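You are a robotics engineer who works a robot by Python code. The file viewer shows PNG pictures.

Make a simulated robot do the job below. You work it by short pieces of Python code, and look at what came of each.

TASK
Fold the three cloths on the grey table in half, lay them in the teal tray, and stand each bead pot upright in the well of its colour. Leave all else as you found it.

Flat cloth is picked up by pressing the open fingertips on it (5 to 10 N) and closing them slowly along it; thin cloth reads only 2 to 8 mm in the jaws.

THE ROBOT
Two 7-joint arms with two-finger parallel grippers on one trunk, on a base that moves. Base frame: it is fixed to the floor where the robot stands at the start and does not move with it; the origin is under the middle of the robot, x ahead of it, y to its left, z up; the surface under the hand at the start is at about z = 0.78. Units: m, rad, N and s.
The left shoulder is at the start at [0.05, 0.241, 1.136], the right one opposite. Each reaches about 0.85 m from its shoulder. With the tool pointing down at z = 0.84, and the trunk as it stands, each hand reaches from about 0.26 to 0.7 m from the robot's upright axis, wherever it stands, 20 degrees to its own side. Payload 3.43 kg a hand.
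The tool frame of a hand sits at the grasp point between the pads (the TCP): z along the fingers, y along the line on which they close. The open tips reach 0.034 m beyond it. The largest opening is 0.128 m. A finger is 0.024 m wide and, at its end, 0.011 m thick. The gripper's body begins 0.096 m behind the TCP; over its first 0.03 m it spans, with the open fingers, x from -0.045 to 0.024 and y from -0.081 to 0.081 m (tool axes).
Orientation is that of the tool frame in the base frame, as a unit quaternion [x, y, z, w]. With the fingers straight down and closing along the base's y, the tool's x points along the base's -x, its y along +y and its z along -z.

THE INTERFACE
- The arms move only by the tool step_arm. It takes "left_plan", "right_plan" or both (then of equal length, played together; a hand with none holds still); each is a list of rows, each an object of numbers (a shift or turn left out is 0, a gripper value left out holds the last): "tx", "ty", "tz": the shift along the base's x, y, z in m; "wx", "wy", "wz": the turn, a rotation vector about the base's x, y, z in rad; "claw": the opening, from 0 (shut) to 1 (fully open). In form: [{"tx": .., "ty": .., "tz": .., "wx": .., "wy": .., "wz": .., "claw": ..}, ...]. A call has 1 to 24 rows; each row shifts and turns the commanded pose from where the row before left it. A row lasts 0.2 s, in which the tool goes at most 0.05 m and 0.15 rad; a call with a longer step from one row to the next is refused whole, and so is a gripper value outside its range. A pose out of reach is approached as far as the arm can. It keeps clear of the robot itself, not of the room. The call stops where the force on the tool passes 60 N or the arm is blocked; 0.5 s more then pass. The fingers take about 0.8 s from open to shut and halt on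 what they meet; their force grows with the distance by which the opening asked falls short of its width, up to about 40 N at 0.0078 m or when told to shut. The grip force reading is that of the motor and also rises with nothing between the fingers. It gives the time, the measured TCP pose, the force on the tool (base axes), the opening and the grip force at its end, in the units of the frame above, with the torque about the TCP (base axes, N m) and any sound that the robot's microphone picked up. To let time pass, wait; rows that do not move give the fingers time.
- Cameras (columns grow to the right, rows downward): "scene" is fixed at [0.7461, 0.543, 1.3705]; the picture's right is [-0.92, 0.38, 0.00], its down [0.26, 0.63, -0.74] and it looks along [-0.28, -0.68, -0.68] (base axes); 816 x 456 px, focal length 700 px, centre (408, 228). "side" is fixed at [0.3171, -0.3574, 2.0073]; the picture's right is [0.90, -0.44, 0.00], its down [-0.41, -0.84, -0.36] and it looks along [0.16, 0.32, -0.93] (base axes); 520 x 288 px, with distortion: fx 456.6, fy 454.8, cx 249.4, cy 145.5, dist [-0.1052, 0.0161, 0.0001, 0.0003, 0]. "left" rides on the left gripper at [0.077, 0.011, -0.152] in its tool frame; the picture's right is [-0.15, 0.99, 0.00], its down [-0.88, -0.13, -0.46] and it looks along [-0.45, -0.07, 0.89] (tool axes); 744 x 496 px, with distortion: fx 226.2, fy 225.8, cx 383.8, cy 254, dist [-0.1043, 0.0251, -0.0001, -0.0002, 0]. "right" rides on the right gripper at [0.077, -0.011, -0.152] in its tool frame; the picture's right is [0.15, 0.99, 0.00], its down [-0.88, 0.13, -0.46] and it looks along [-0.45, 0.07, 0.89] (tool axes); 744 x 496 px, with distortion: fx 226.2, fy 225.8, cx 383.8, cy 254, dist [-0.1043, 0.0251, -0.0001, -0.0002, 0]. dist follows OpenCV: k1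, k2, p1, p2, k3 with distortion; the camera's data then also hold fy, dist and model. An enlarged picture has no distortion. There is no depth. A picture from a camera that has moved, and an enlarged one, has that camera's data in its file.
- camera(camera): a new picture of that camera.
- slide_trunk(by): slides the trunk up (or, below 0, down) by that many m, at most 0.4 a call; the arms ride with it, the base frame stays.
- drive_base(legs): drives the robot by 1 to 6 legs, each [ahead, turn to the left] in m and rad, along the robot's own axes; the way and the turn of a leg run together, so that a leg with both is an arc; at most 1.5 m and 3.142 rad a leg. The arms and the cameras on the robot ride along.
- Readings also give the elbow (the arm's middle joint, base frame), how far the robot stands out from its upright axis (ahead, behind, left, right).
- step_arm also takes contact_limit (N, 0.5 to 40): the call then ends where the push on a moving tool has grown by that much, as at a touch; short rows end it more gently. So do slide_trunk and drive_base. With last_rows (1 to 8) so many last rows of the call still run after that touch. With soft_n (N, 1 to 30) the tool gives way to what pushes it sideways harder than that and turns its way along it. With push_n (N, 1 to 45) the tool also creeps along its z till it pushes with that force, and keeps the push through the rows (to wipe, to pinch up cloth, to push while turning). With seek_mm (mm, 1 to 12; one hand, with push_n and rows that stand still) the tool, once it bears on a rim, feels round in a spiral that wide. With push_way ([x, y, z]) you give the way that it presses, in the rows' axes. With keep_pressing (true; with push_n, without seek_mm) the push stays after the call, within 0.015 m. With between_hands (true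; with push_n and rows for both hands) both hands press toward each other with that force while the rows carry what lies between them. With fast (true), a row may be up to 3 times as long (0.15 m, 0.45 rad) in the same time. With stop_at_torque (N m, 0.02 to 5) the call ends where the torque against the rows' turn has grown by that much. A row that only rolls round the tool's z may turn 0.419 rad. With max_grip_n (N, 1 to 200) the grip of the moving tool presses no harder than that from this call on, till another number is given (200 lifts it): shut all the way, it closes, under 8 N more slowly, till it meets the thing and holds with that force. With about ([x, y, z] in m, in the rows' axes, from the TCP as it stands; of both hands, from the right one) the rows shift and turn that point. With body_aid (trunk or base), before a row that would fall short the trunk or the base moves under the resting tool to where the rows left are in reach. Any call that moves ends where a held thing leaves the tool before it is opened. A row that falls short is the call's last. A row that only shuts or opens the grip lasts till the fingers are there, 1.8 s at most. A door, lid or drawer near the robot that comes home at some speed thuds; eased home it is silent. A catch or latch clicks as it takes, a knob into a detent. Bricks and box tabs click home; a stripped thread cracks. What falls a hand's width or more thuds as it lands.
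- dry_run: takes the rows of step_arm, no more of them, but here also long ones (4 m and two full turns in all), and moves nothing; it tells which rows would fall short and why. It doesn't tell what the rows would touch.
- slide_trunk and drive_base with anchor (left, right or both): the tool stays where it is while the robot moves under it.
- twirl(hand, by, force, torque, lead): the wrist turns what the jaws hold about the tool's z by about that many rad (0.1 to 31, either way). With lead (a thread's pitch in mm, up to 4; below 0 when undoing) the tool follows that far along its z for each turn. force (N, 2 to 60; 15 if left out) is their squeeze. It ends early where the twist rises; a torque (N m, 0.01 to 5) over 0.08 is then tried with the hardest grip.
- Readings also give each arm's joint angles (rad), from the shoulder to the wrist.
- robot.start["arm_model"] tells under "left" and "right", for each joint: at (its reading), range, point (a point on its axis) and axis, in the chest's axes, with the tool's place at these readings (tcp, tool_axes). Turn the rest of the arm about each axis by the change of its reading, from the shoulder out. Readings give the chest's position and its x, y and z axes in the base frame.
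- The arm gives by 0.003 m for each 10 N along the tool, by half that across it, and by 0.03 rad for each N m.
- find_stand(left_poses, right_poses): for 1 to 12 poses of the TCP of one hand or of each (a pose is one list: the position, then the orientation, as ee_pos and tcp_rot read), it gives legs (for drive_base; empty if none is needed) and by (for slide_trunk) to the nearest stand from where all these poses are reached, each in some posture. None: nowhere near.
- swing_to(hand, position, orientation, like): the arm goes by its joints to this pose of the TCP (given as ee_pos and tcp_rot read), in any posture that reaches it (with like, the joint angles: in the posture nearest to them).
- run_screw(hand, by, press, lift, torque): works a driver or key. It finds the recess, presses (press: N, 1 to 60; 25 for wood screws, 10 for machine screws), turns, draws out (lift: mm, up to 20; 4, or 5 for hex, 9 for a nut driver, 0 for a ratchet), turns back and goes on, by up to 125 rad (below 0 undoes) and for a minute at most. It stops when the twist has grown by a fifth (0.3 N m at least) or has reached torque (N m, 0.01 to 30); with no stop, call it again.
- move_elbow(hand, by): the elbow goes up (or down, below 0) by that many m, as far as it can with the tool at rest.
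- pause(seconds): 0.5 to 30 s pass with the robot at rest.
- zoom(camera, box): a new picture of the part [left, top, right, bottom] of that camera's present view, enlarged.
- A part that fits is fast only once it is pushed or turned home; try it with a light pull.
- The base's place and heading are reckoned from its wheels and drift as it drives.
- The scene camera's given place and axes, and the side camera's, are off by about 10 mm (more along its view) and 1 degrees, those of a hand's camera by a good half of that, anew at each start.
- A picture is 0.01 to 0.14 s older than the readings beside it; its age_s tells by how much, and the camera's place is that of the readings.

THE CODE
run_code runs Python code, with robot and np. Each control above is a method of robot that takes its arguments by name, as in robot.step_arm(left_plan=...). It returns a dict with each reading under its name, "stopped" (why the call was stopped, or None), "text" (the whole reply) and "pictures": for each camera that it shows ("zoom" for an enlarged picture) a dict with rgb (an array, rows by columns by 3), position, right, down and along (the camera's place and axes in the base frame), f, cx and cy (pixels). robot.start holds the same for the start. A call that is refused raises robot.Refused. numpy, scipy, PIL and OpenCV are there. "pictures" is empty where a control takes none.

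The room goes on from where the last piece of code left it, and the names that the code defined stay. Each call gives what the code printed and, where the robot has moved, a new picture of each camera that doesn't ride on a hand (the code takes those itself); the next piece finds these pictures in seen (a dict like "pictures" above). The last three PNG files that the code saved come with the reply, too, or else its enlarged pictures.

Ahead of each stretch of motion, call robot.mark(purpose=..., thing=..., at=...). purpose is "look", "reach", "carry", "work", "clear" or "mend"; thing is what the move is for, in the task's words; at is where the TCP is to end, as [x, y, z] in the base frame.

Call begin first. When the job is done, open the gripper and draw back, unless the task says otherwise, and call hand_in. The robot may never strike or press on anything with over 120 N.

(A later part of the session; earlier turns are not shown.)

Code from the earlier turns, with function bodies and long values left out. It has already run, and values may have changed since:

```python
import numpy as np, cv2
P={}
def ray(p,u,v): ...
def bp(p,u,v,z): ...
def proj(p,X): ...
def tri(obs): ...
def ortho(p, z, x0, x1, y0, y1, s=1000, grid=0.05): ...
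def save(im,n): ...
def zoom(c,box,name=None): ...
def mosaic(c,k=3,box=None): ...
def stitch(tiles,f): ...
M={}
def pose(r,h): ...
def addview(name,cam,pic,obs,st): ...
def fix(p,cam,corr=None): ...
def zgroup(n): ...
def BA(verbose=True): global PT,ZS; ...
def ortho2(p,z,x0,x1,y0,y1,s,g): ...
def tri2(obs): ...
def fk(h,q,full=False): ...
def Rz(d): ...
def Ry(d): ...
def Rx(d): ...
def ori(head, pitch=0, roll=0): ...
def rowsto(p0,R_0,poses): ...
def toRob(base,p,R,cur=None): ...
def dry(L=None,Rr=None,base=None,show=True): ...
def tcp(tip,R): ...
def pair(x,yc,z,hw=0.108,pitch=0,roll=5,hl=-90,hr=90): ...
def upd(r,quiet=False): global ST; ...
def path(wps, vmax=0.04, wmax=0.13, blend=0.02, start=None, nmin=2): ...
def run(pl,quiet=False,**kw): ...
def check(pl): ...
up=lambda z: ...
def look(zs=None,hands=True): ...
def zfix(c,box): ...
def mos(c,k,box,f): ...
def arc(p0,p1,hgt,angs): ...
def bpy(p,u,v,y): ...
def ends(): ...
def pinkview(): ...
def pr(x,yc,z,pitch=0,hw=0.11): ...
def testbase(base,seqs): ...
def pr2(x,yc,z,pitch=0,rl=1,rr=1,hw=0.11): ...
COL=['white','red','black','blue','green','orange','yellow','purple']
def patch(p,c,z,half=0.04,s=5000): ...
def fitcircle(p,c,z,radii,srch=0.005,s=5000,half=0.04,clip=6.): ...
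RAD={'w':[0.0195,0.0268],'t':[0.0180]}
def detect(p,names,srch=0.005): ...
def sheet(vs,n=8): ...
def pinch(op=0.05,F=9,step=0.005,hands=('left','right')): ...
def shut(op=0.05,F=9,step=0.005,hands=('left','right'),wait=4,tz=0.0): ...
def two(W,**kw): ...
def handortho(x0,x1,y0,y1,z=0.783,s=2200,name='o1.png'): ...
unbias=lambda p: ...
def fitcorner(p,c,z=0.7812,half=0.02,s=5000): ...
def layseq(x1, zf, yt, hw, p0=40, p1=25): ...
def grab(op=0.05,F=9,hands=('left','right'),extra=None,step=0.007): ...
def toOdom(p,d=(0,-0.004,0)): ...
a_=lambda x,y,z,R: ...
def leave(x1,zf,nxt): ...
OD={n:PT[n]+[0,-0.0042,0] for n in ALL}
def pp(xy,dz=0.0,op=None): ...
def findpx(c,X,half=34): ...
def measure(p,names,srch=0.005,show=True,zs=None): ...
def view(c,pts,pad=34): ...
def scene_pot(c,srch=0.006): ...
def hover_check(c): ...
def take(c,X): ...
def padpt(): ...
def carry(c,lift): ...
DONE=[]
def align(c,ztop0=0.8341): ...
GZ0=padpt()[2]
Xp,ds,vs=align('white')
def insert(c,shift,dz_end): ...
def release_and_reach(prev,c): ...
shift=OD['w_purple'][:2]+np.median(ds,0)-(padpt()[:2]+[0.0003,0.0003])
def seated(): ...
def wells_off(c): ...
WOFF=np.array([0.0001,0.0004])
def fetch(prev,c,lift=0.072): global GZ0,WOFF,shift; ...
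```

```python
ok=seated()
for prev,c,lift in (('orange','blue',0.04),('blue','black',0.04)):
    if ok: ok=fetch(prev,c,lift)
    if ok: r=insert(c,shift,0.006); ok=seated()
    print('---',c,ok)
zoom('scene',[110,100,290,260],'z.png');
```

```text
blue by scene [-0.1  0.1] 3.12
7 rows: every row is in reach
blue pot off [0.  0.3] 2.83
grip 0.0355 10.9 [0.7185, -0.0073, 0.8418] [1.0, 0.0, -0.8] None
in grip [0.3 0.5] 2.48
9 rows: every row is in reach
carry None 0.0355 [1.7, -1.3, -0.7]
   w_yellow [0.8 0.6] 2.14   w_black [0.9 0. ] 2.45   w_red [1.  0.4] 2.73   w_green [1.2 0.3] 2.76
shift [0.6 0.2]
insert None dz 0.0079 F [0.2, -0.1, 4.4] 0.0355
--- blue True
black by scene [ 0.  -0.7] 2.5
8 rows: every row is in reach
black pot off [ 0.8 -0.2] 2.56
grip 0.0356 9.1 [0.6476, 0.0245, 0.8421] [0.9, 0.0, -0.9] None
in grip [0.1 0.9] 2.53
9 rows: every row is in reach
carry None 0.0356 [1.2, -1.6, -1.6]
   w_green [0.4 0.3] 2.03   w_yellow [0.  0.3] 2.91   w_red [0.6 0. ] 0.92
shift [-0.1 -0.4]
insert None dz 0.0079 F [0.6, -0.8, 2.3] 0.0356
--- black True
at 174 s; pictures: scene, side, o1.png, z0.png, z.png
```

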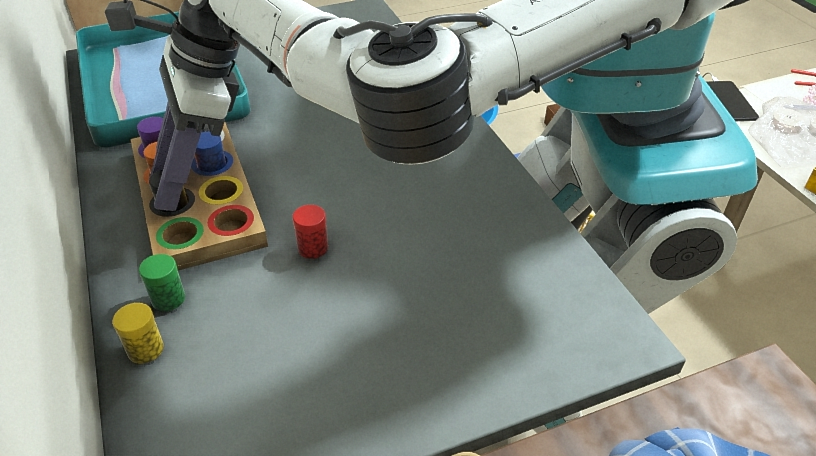

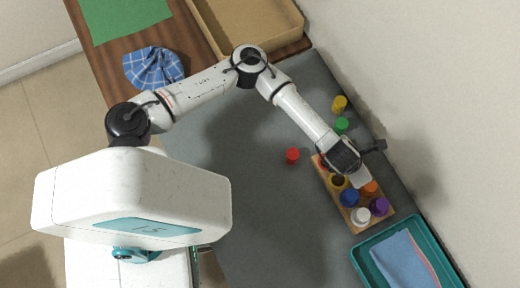

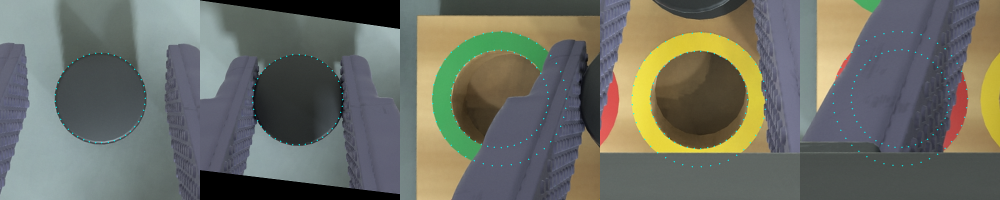

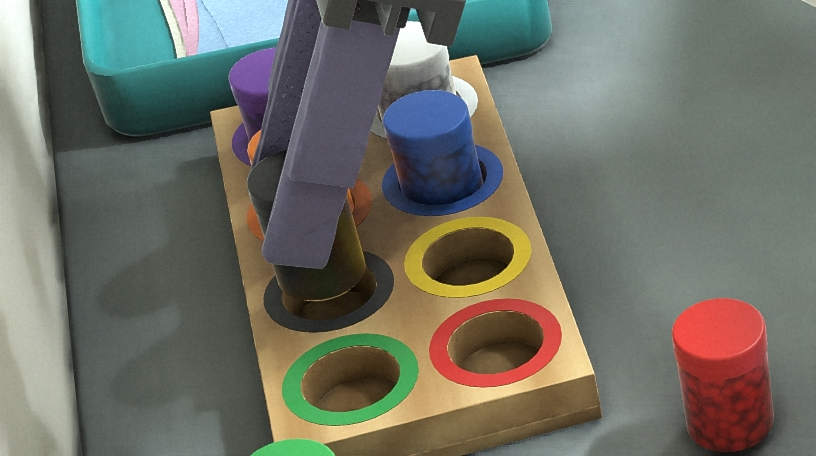

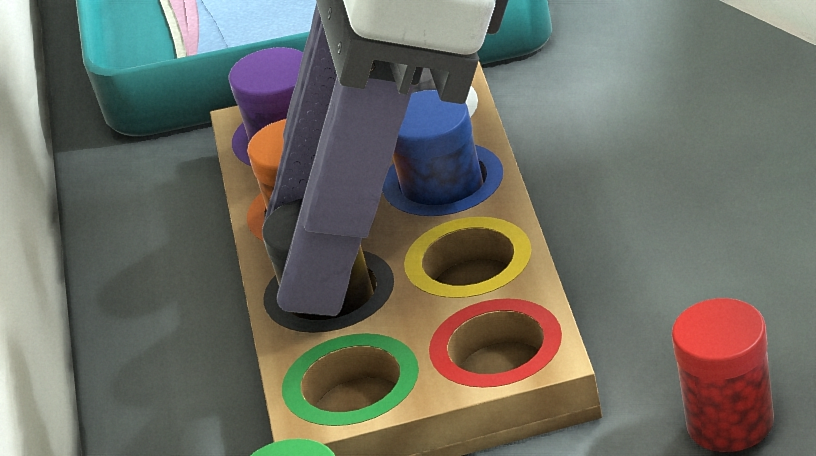

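```python
def fetch(prev,c,lift=0.072):
    global GZ0,WOFF,shift
    r=release_and_reach(prev,c)
    if r is None or r['stopped']: print('halt',r and r['stopped']); return False
    X,sc,vis=hover_check(c); vs=[cv2.resize(vis,(200,200),interpolation=cv2.INTER_AREA)]
    if sc<1.8 or np.linalg.norm((X-OD['t_'+c])[:2])>0.004:
        save(vis,'o1.png'); save(robot.camera(camera='left')['pictures']['left']['rgb'],'h.png'); print('pot not as expected'); return False
    r=take(c,X-[0.0002,0.0002,0])
    if r is None or not 0.033<r['left_opening']<0.038: return False
    g=padpt(); GZ0=g[2]
    Xp,sc,vis=fitcircle(view('left',[g+up(0.006)],40),g,0.8341,RAD['t'],0.004); vs.append(cv2.resize(vis,(200,200),interpolation=cv2.INTER_AREA))
    off=(Xp-g)[:2]; print('in grip',(off*1000).round(1),round(float(sc),2))
    n='w_'+c; Xw,sw,vis=fitcircle(view('left',[OD[n]],42),OD[n],OD[n][2],RAD['w'],0.005); vs.append(cv2.resize(vis,(200,200),interpolation=cv2.INTER_AREA))
    print('own well',((Xw-OD[n])[:2]*1000).round(1),round(float(sw),2))
    r=carry(c,lift)
    if r is None or r['stopped']: return False
    ds,v=wells_off(c); save(np.hstack(vs+v),'o1.png')
    if not ds and sw>2.3: ds=[(Xw-OD[n])[:2]]
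    if ds: WOFF=np.median(ds,0)
    shift=OD['w_'+c][:2]+WOFF-(padpt()[:2]+off); print('shift',(shift*1000).round(1))
    zoom('scene',[110,100,290,260],'z0.png')
    return len(ds)>0 and np.linalg.norm(shift)<0.003
ok=seated()
for prev,c,lift in (('black','yellow',0.072),('yellow','green',0.04)):
    if ok: ok=fetch(prev,c,lift)
    if ok: r=insert(c,shift,0.006); ok=seated()
    print('---',c,ok)
zoom('scene',[110,100,290,260],'z.png');
```

```text
yellow by scene [-0.1  0.1] 3.03
7 rows: every row is in reach
yellow pot off [0.  0.1] 3.29
grip 0.0356 8.1 [0.8177, 0.0281, 0.8423] [2.3, 1.4, -0.8] None
in grip [-0.1  0.7] 2.65
own well [-0.3  0.2] 1.53
11 rows: every row is in reach
carry None 0.0355 [1.8, -0.3, -1.1]
   w_red [0.6 0.4] 1.97   w_green [ 0.5 -0.1] 2.71
shift [ 0.7 -0.5]
insert None dz 0.0079 F [1.7, 0.2, 3.4] 0.0356
--- yellow True
green by scene [0.1 0.2] 2.65
6 rows: every row is in reach
green pot off [0.  0.5] 2.48
grip 0.0355 10.2 [0.7862, -0.0321, 0.8425] [1.2, -1.1, 0.6] None
in grip [0.  0.6] 2.35
own well [ 0.  -0.3] 2.75
5 rows: every row is in reach
carry None 0.0355 [1.7, -0.5, -0.3]
   w_red [0.4 0.1] 2.73
shift [ 1.2 -0.4]
insert None dz 0.008 F [0.5, -0.7, 1.2] 0.0355
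--- green True
at 193 s; pictures: scene, side, o1.png, z0.png, z.png
```

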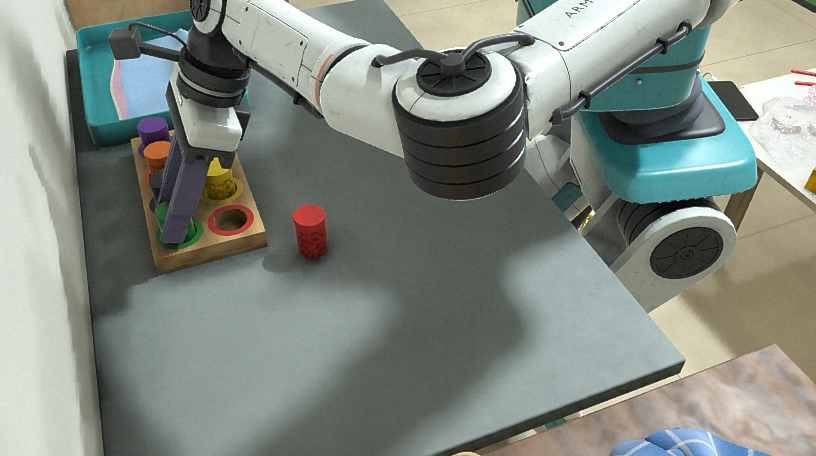

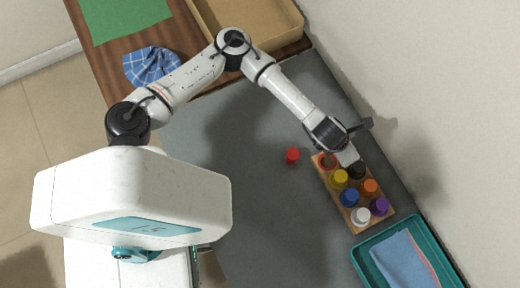

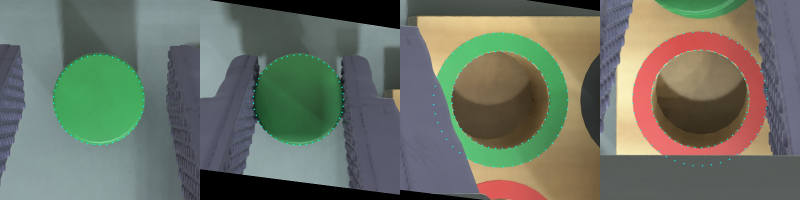

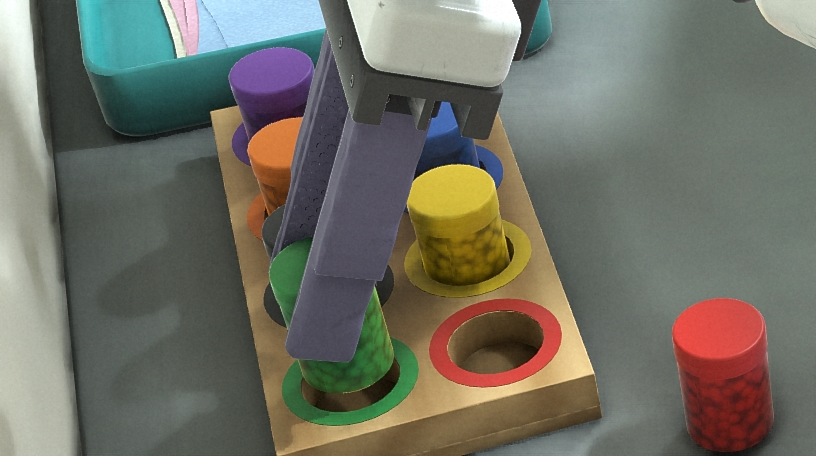

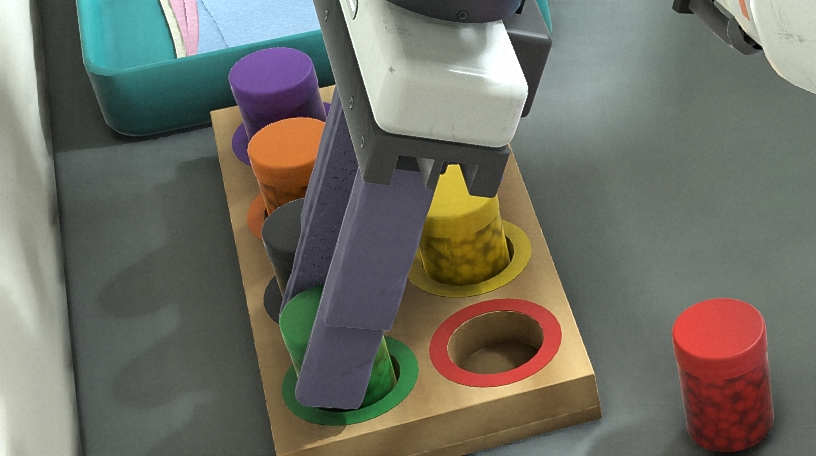

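```python
ok=seated() and fetch('green','red',0.04)
if ok: r=insert('red',shift,0.006); ok=seated()
print(ok)
if ok:
    g=padpt()
    end=(np.array([0.58,-0.10,0.985]),ori(0,12,0),0.128)
    robot.mark(purpose='clear',thing='red bead pot',at=end[0].tolist())
    r=run({'left':[{'claw':0.044/0.128}]},quiet=True); DONE.append('red')
    pl=path({'left':[pp(g,0.06,0.044),end]},vmax=0.035,blend=0.004)
    if check(pl): r=run(pl)
    zoom('scene',[110,100,290,270],'z.png')
    La=mos('left',3,[200,0,744,300],680.)
    save(La['rgb'][::1,::1] if La['rgb'].shape[1]<2000 else cv2.resize(La['rgb'],None,fx=0.7,fy=0.7),'h.png')
```

```text
red by scene [ 0.2 -0.1] 2.75
5 rows: every row is in reach
red pot off [0.6 0.1] 2.75
grip 0.0356 9.9 [0.617, -0.0505, 0.8426] [1.2, -0.2, -1.5] None
in grip [0.2 0.4] 2.67
own well [ 0.4 -0.6] 2.83
6 rows: every row is in reach
carry None 0.0355 [-0.3, -1.9, -1.6]

shift [-0.3 -0.7]
insert None dz 0.008 F [2.1, -0.4, 1.2] 0.0356
True
7 rows: every row is in reach
stopped: None t 204.7 base [0.1498, -0.1426, -0.292]
left [0.5794, -0.0996, 0.986] F [1.2, -1.6, -0.6] open 0.128 g 0.1 q [1.649, 0.759, -1.37, 2.145, -1.592, 1.778, 1.665]
right [0.4701, -0.5793, 0.9604] F [-1.0, 1.6, -0.8] open 0.0506 g 0.0 q [1.641, 1.103, -1.466, 1.852, -1.501, 1.728, -1.112]
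  * left joints allow a turn about the tool's z of : [4.538, -1.222]
at 205 s; pictures: scene, side, z0.png, z.png, h.png
```

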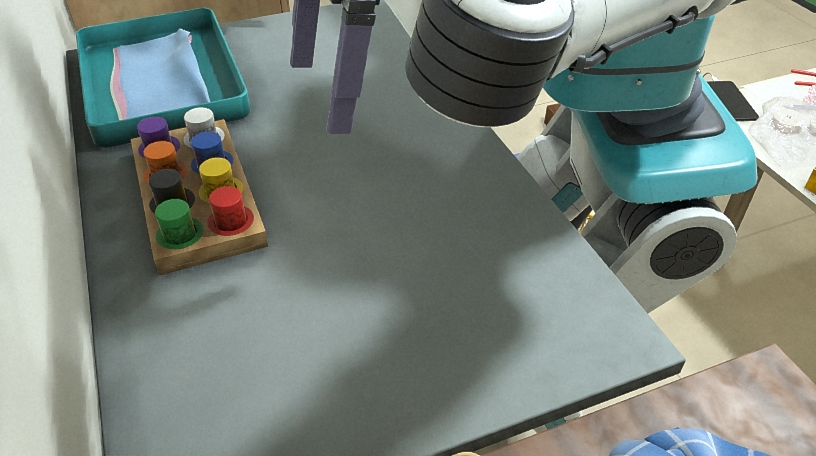

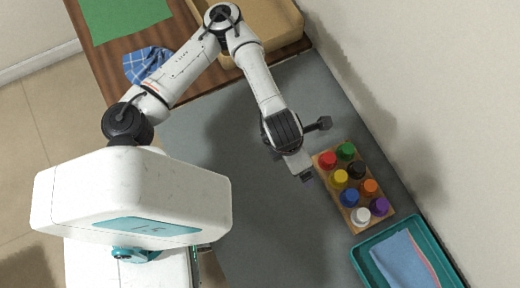

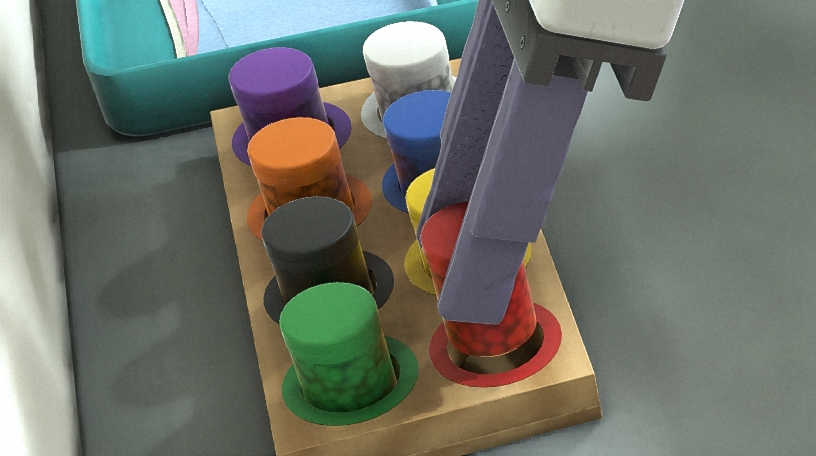

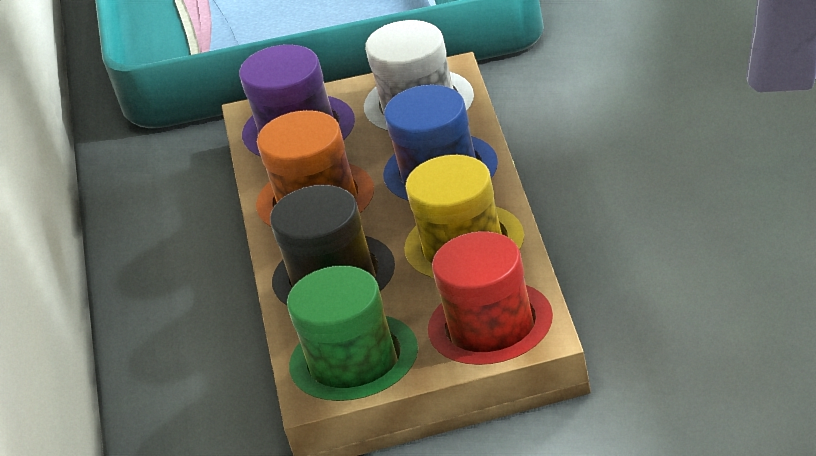

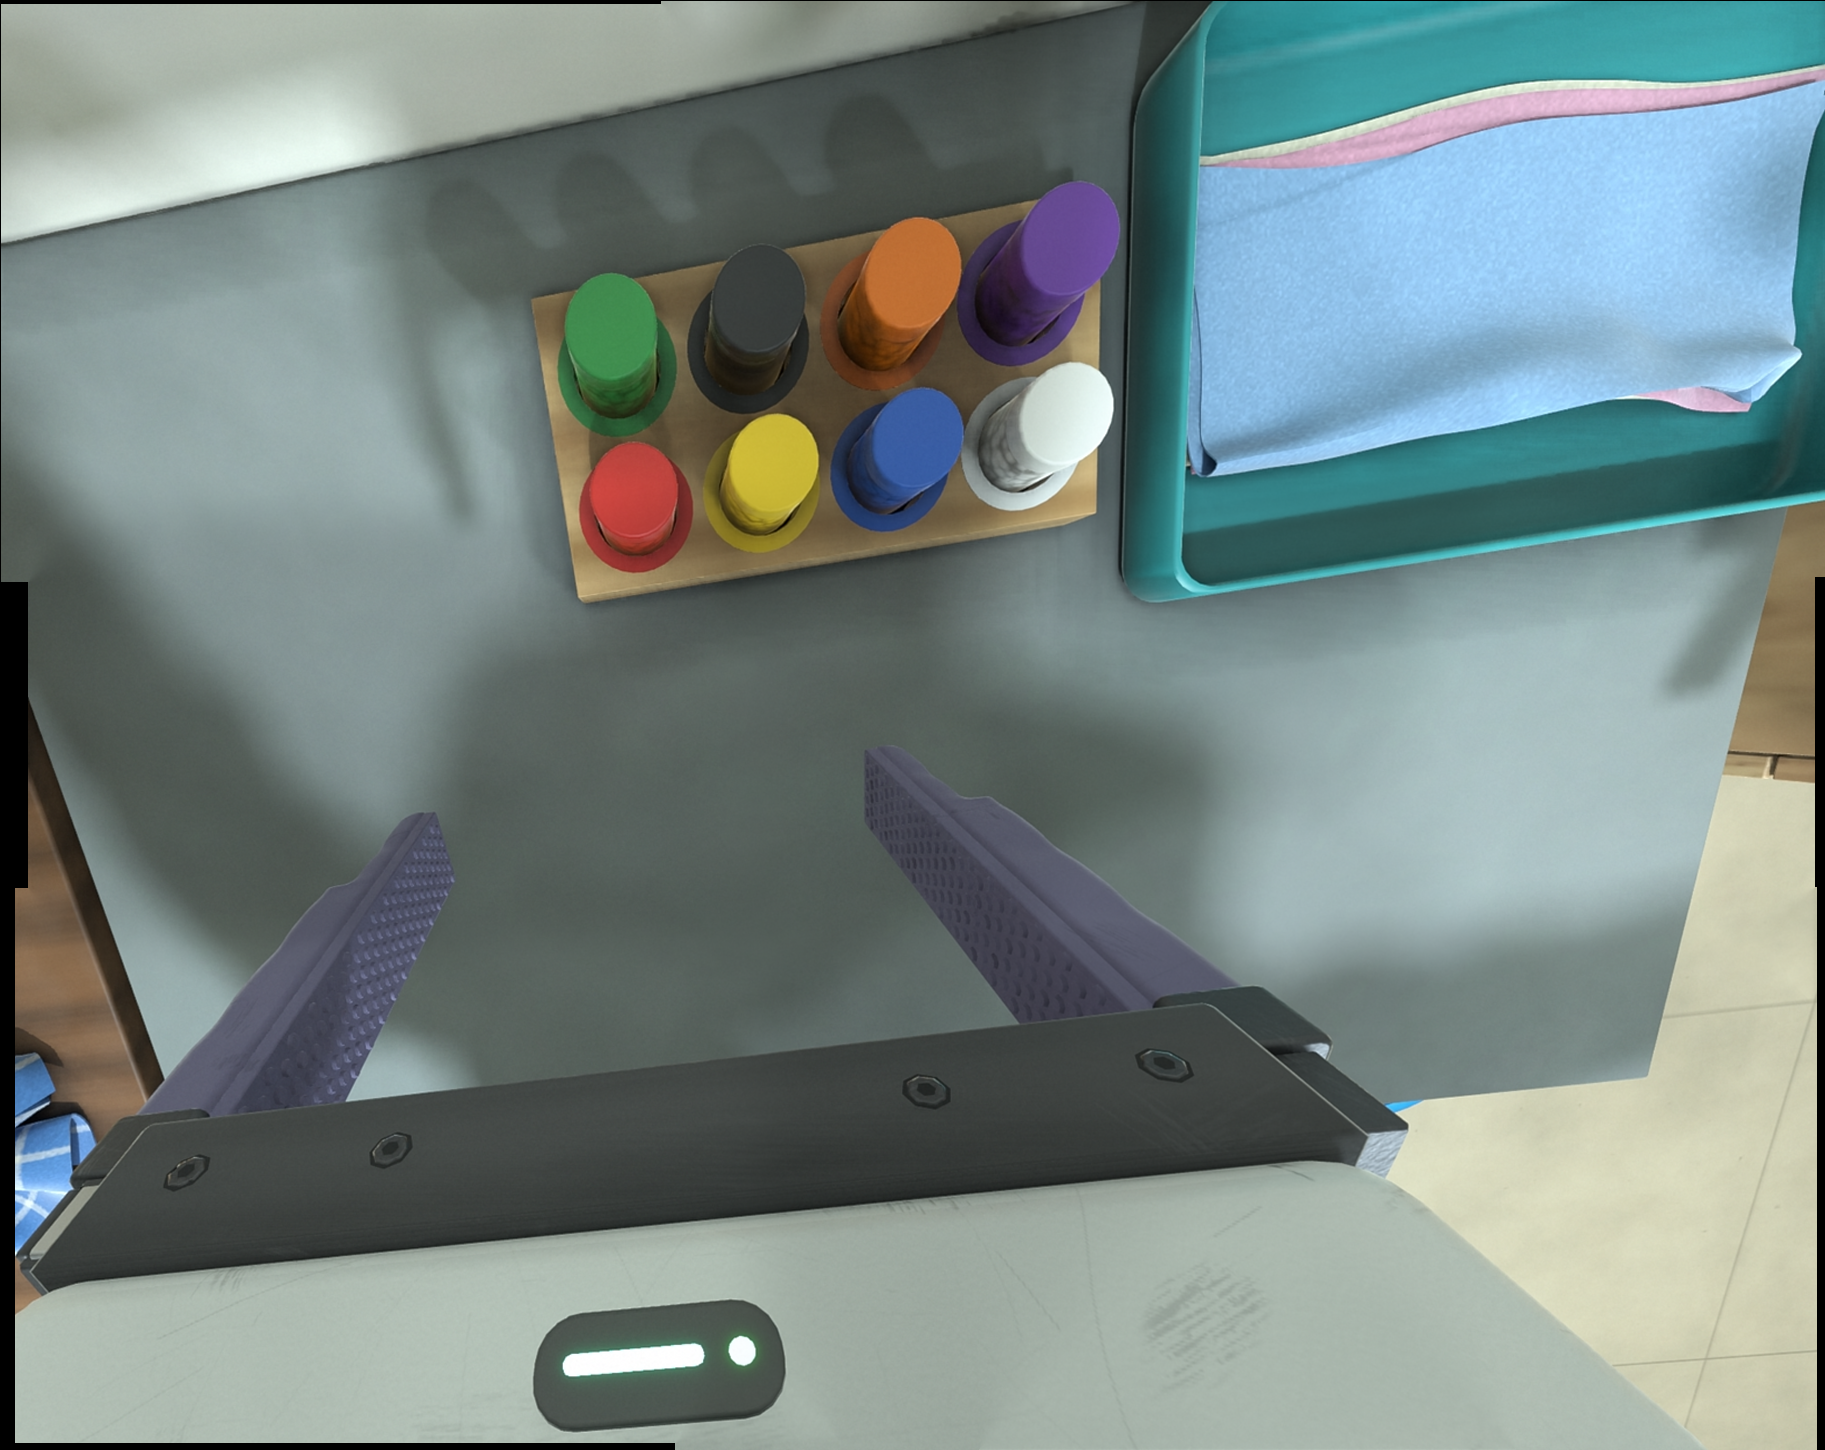

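```python
Sa=toOdom(mos('scene',3,[60,0,300,280],2100.),(0.001,-0.0035,0))
for c in COL:
    X,sc,_=fitcircle(Sa,OD['w_'+c],0.8341+0.008,RAD['t'],0.005)
    print(c,'lid off well centre (mm)',((X-OD['w_'+c])[:2]*1000).round(1),round(float(sc),2))
Ra=mos('right',3,[0,0,744,330],500.)
save(np.hstack([ortho(Ra,0.793,0.6,0.87,-0.66,-0.33,2200,0.02),ortho(Sa,0.793,0.6,0.87,-0.66,-0.33,2200,0.02)]),'o1.png')
Rf0=fix(M['rightF'],'right')
save(np.hstack([ortho(Rf0,0.03,-0.4,0.3,-1.4,-0.3,600,0.1),ortho(Ra,0.03,-0.4,0.3,-1.4,-0.3,600,0.1)]),'o2.png')
s=robot.camera(camera='side')['pictures']['side']
save(cv2.resize(np.hstack([P['side']['rgb'],s['rgb']]),None,fx=1.5,fy=1.5),'o3.png')
```

```text
white lid off well centre (mm) [0.1 0.2] 3.12
red lid off well centre (mm) [ 0.  -0.7] 2.74
black lid off well centre (mm) [ 0.6 -0.7] 2.36
blue lid off well centre (mm) [0.9 0. ] 2.59
green lid off well centre (mm) [ 0.9 -0.5] 2.71
orange lid off well centre (mm) [-0.7 -0.8] 2.92
yellow lid off well centre (mm) [ 0.9 -0.5] 3.1
purple lid off well centre (mm) [ 0.7 -0.5] 2.35
at 205 s; pictures: o1.png, o2.png, o3.png
```

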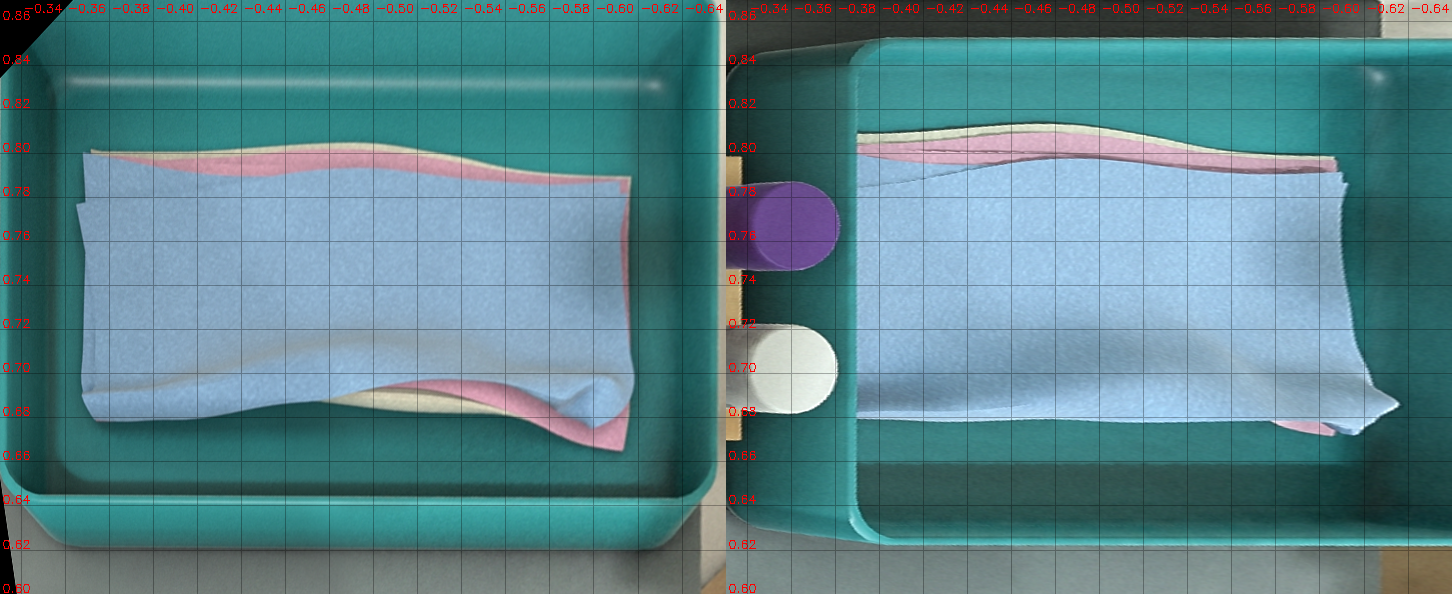

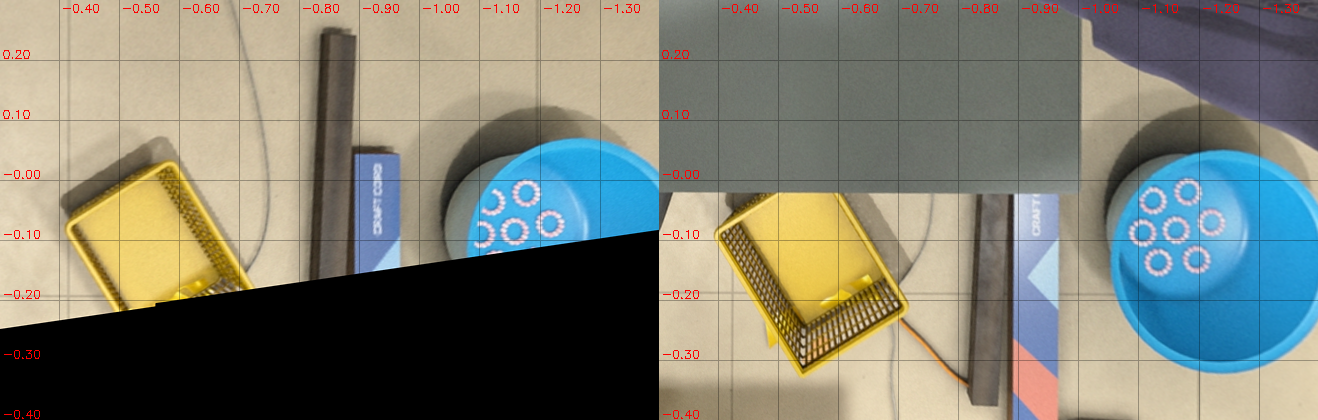

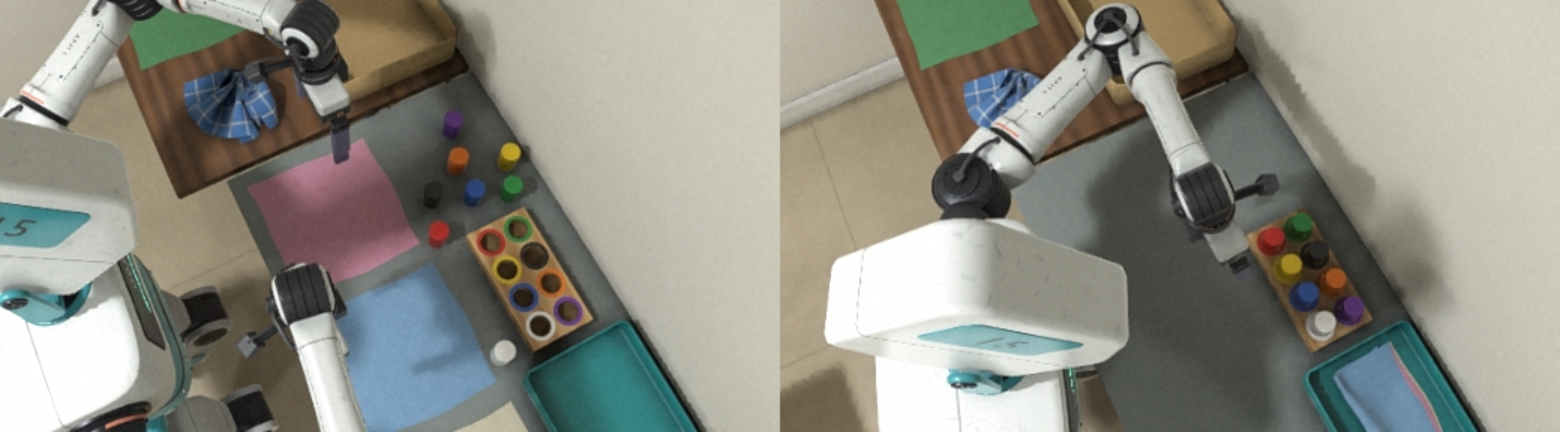

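Request:
hand_in()

```text
Handed in.
```

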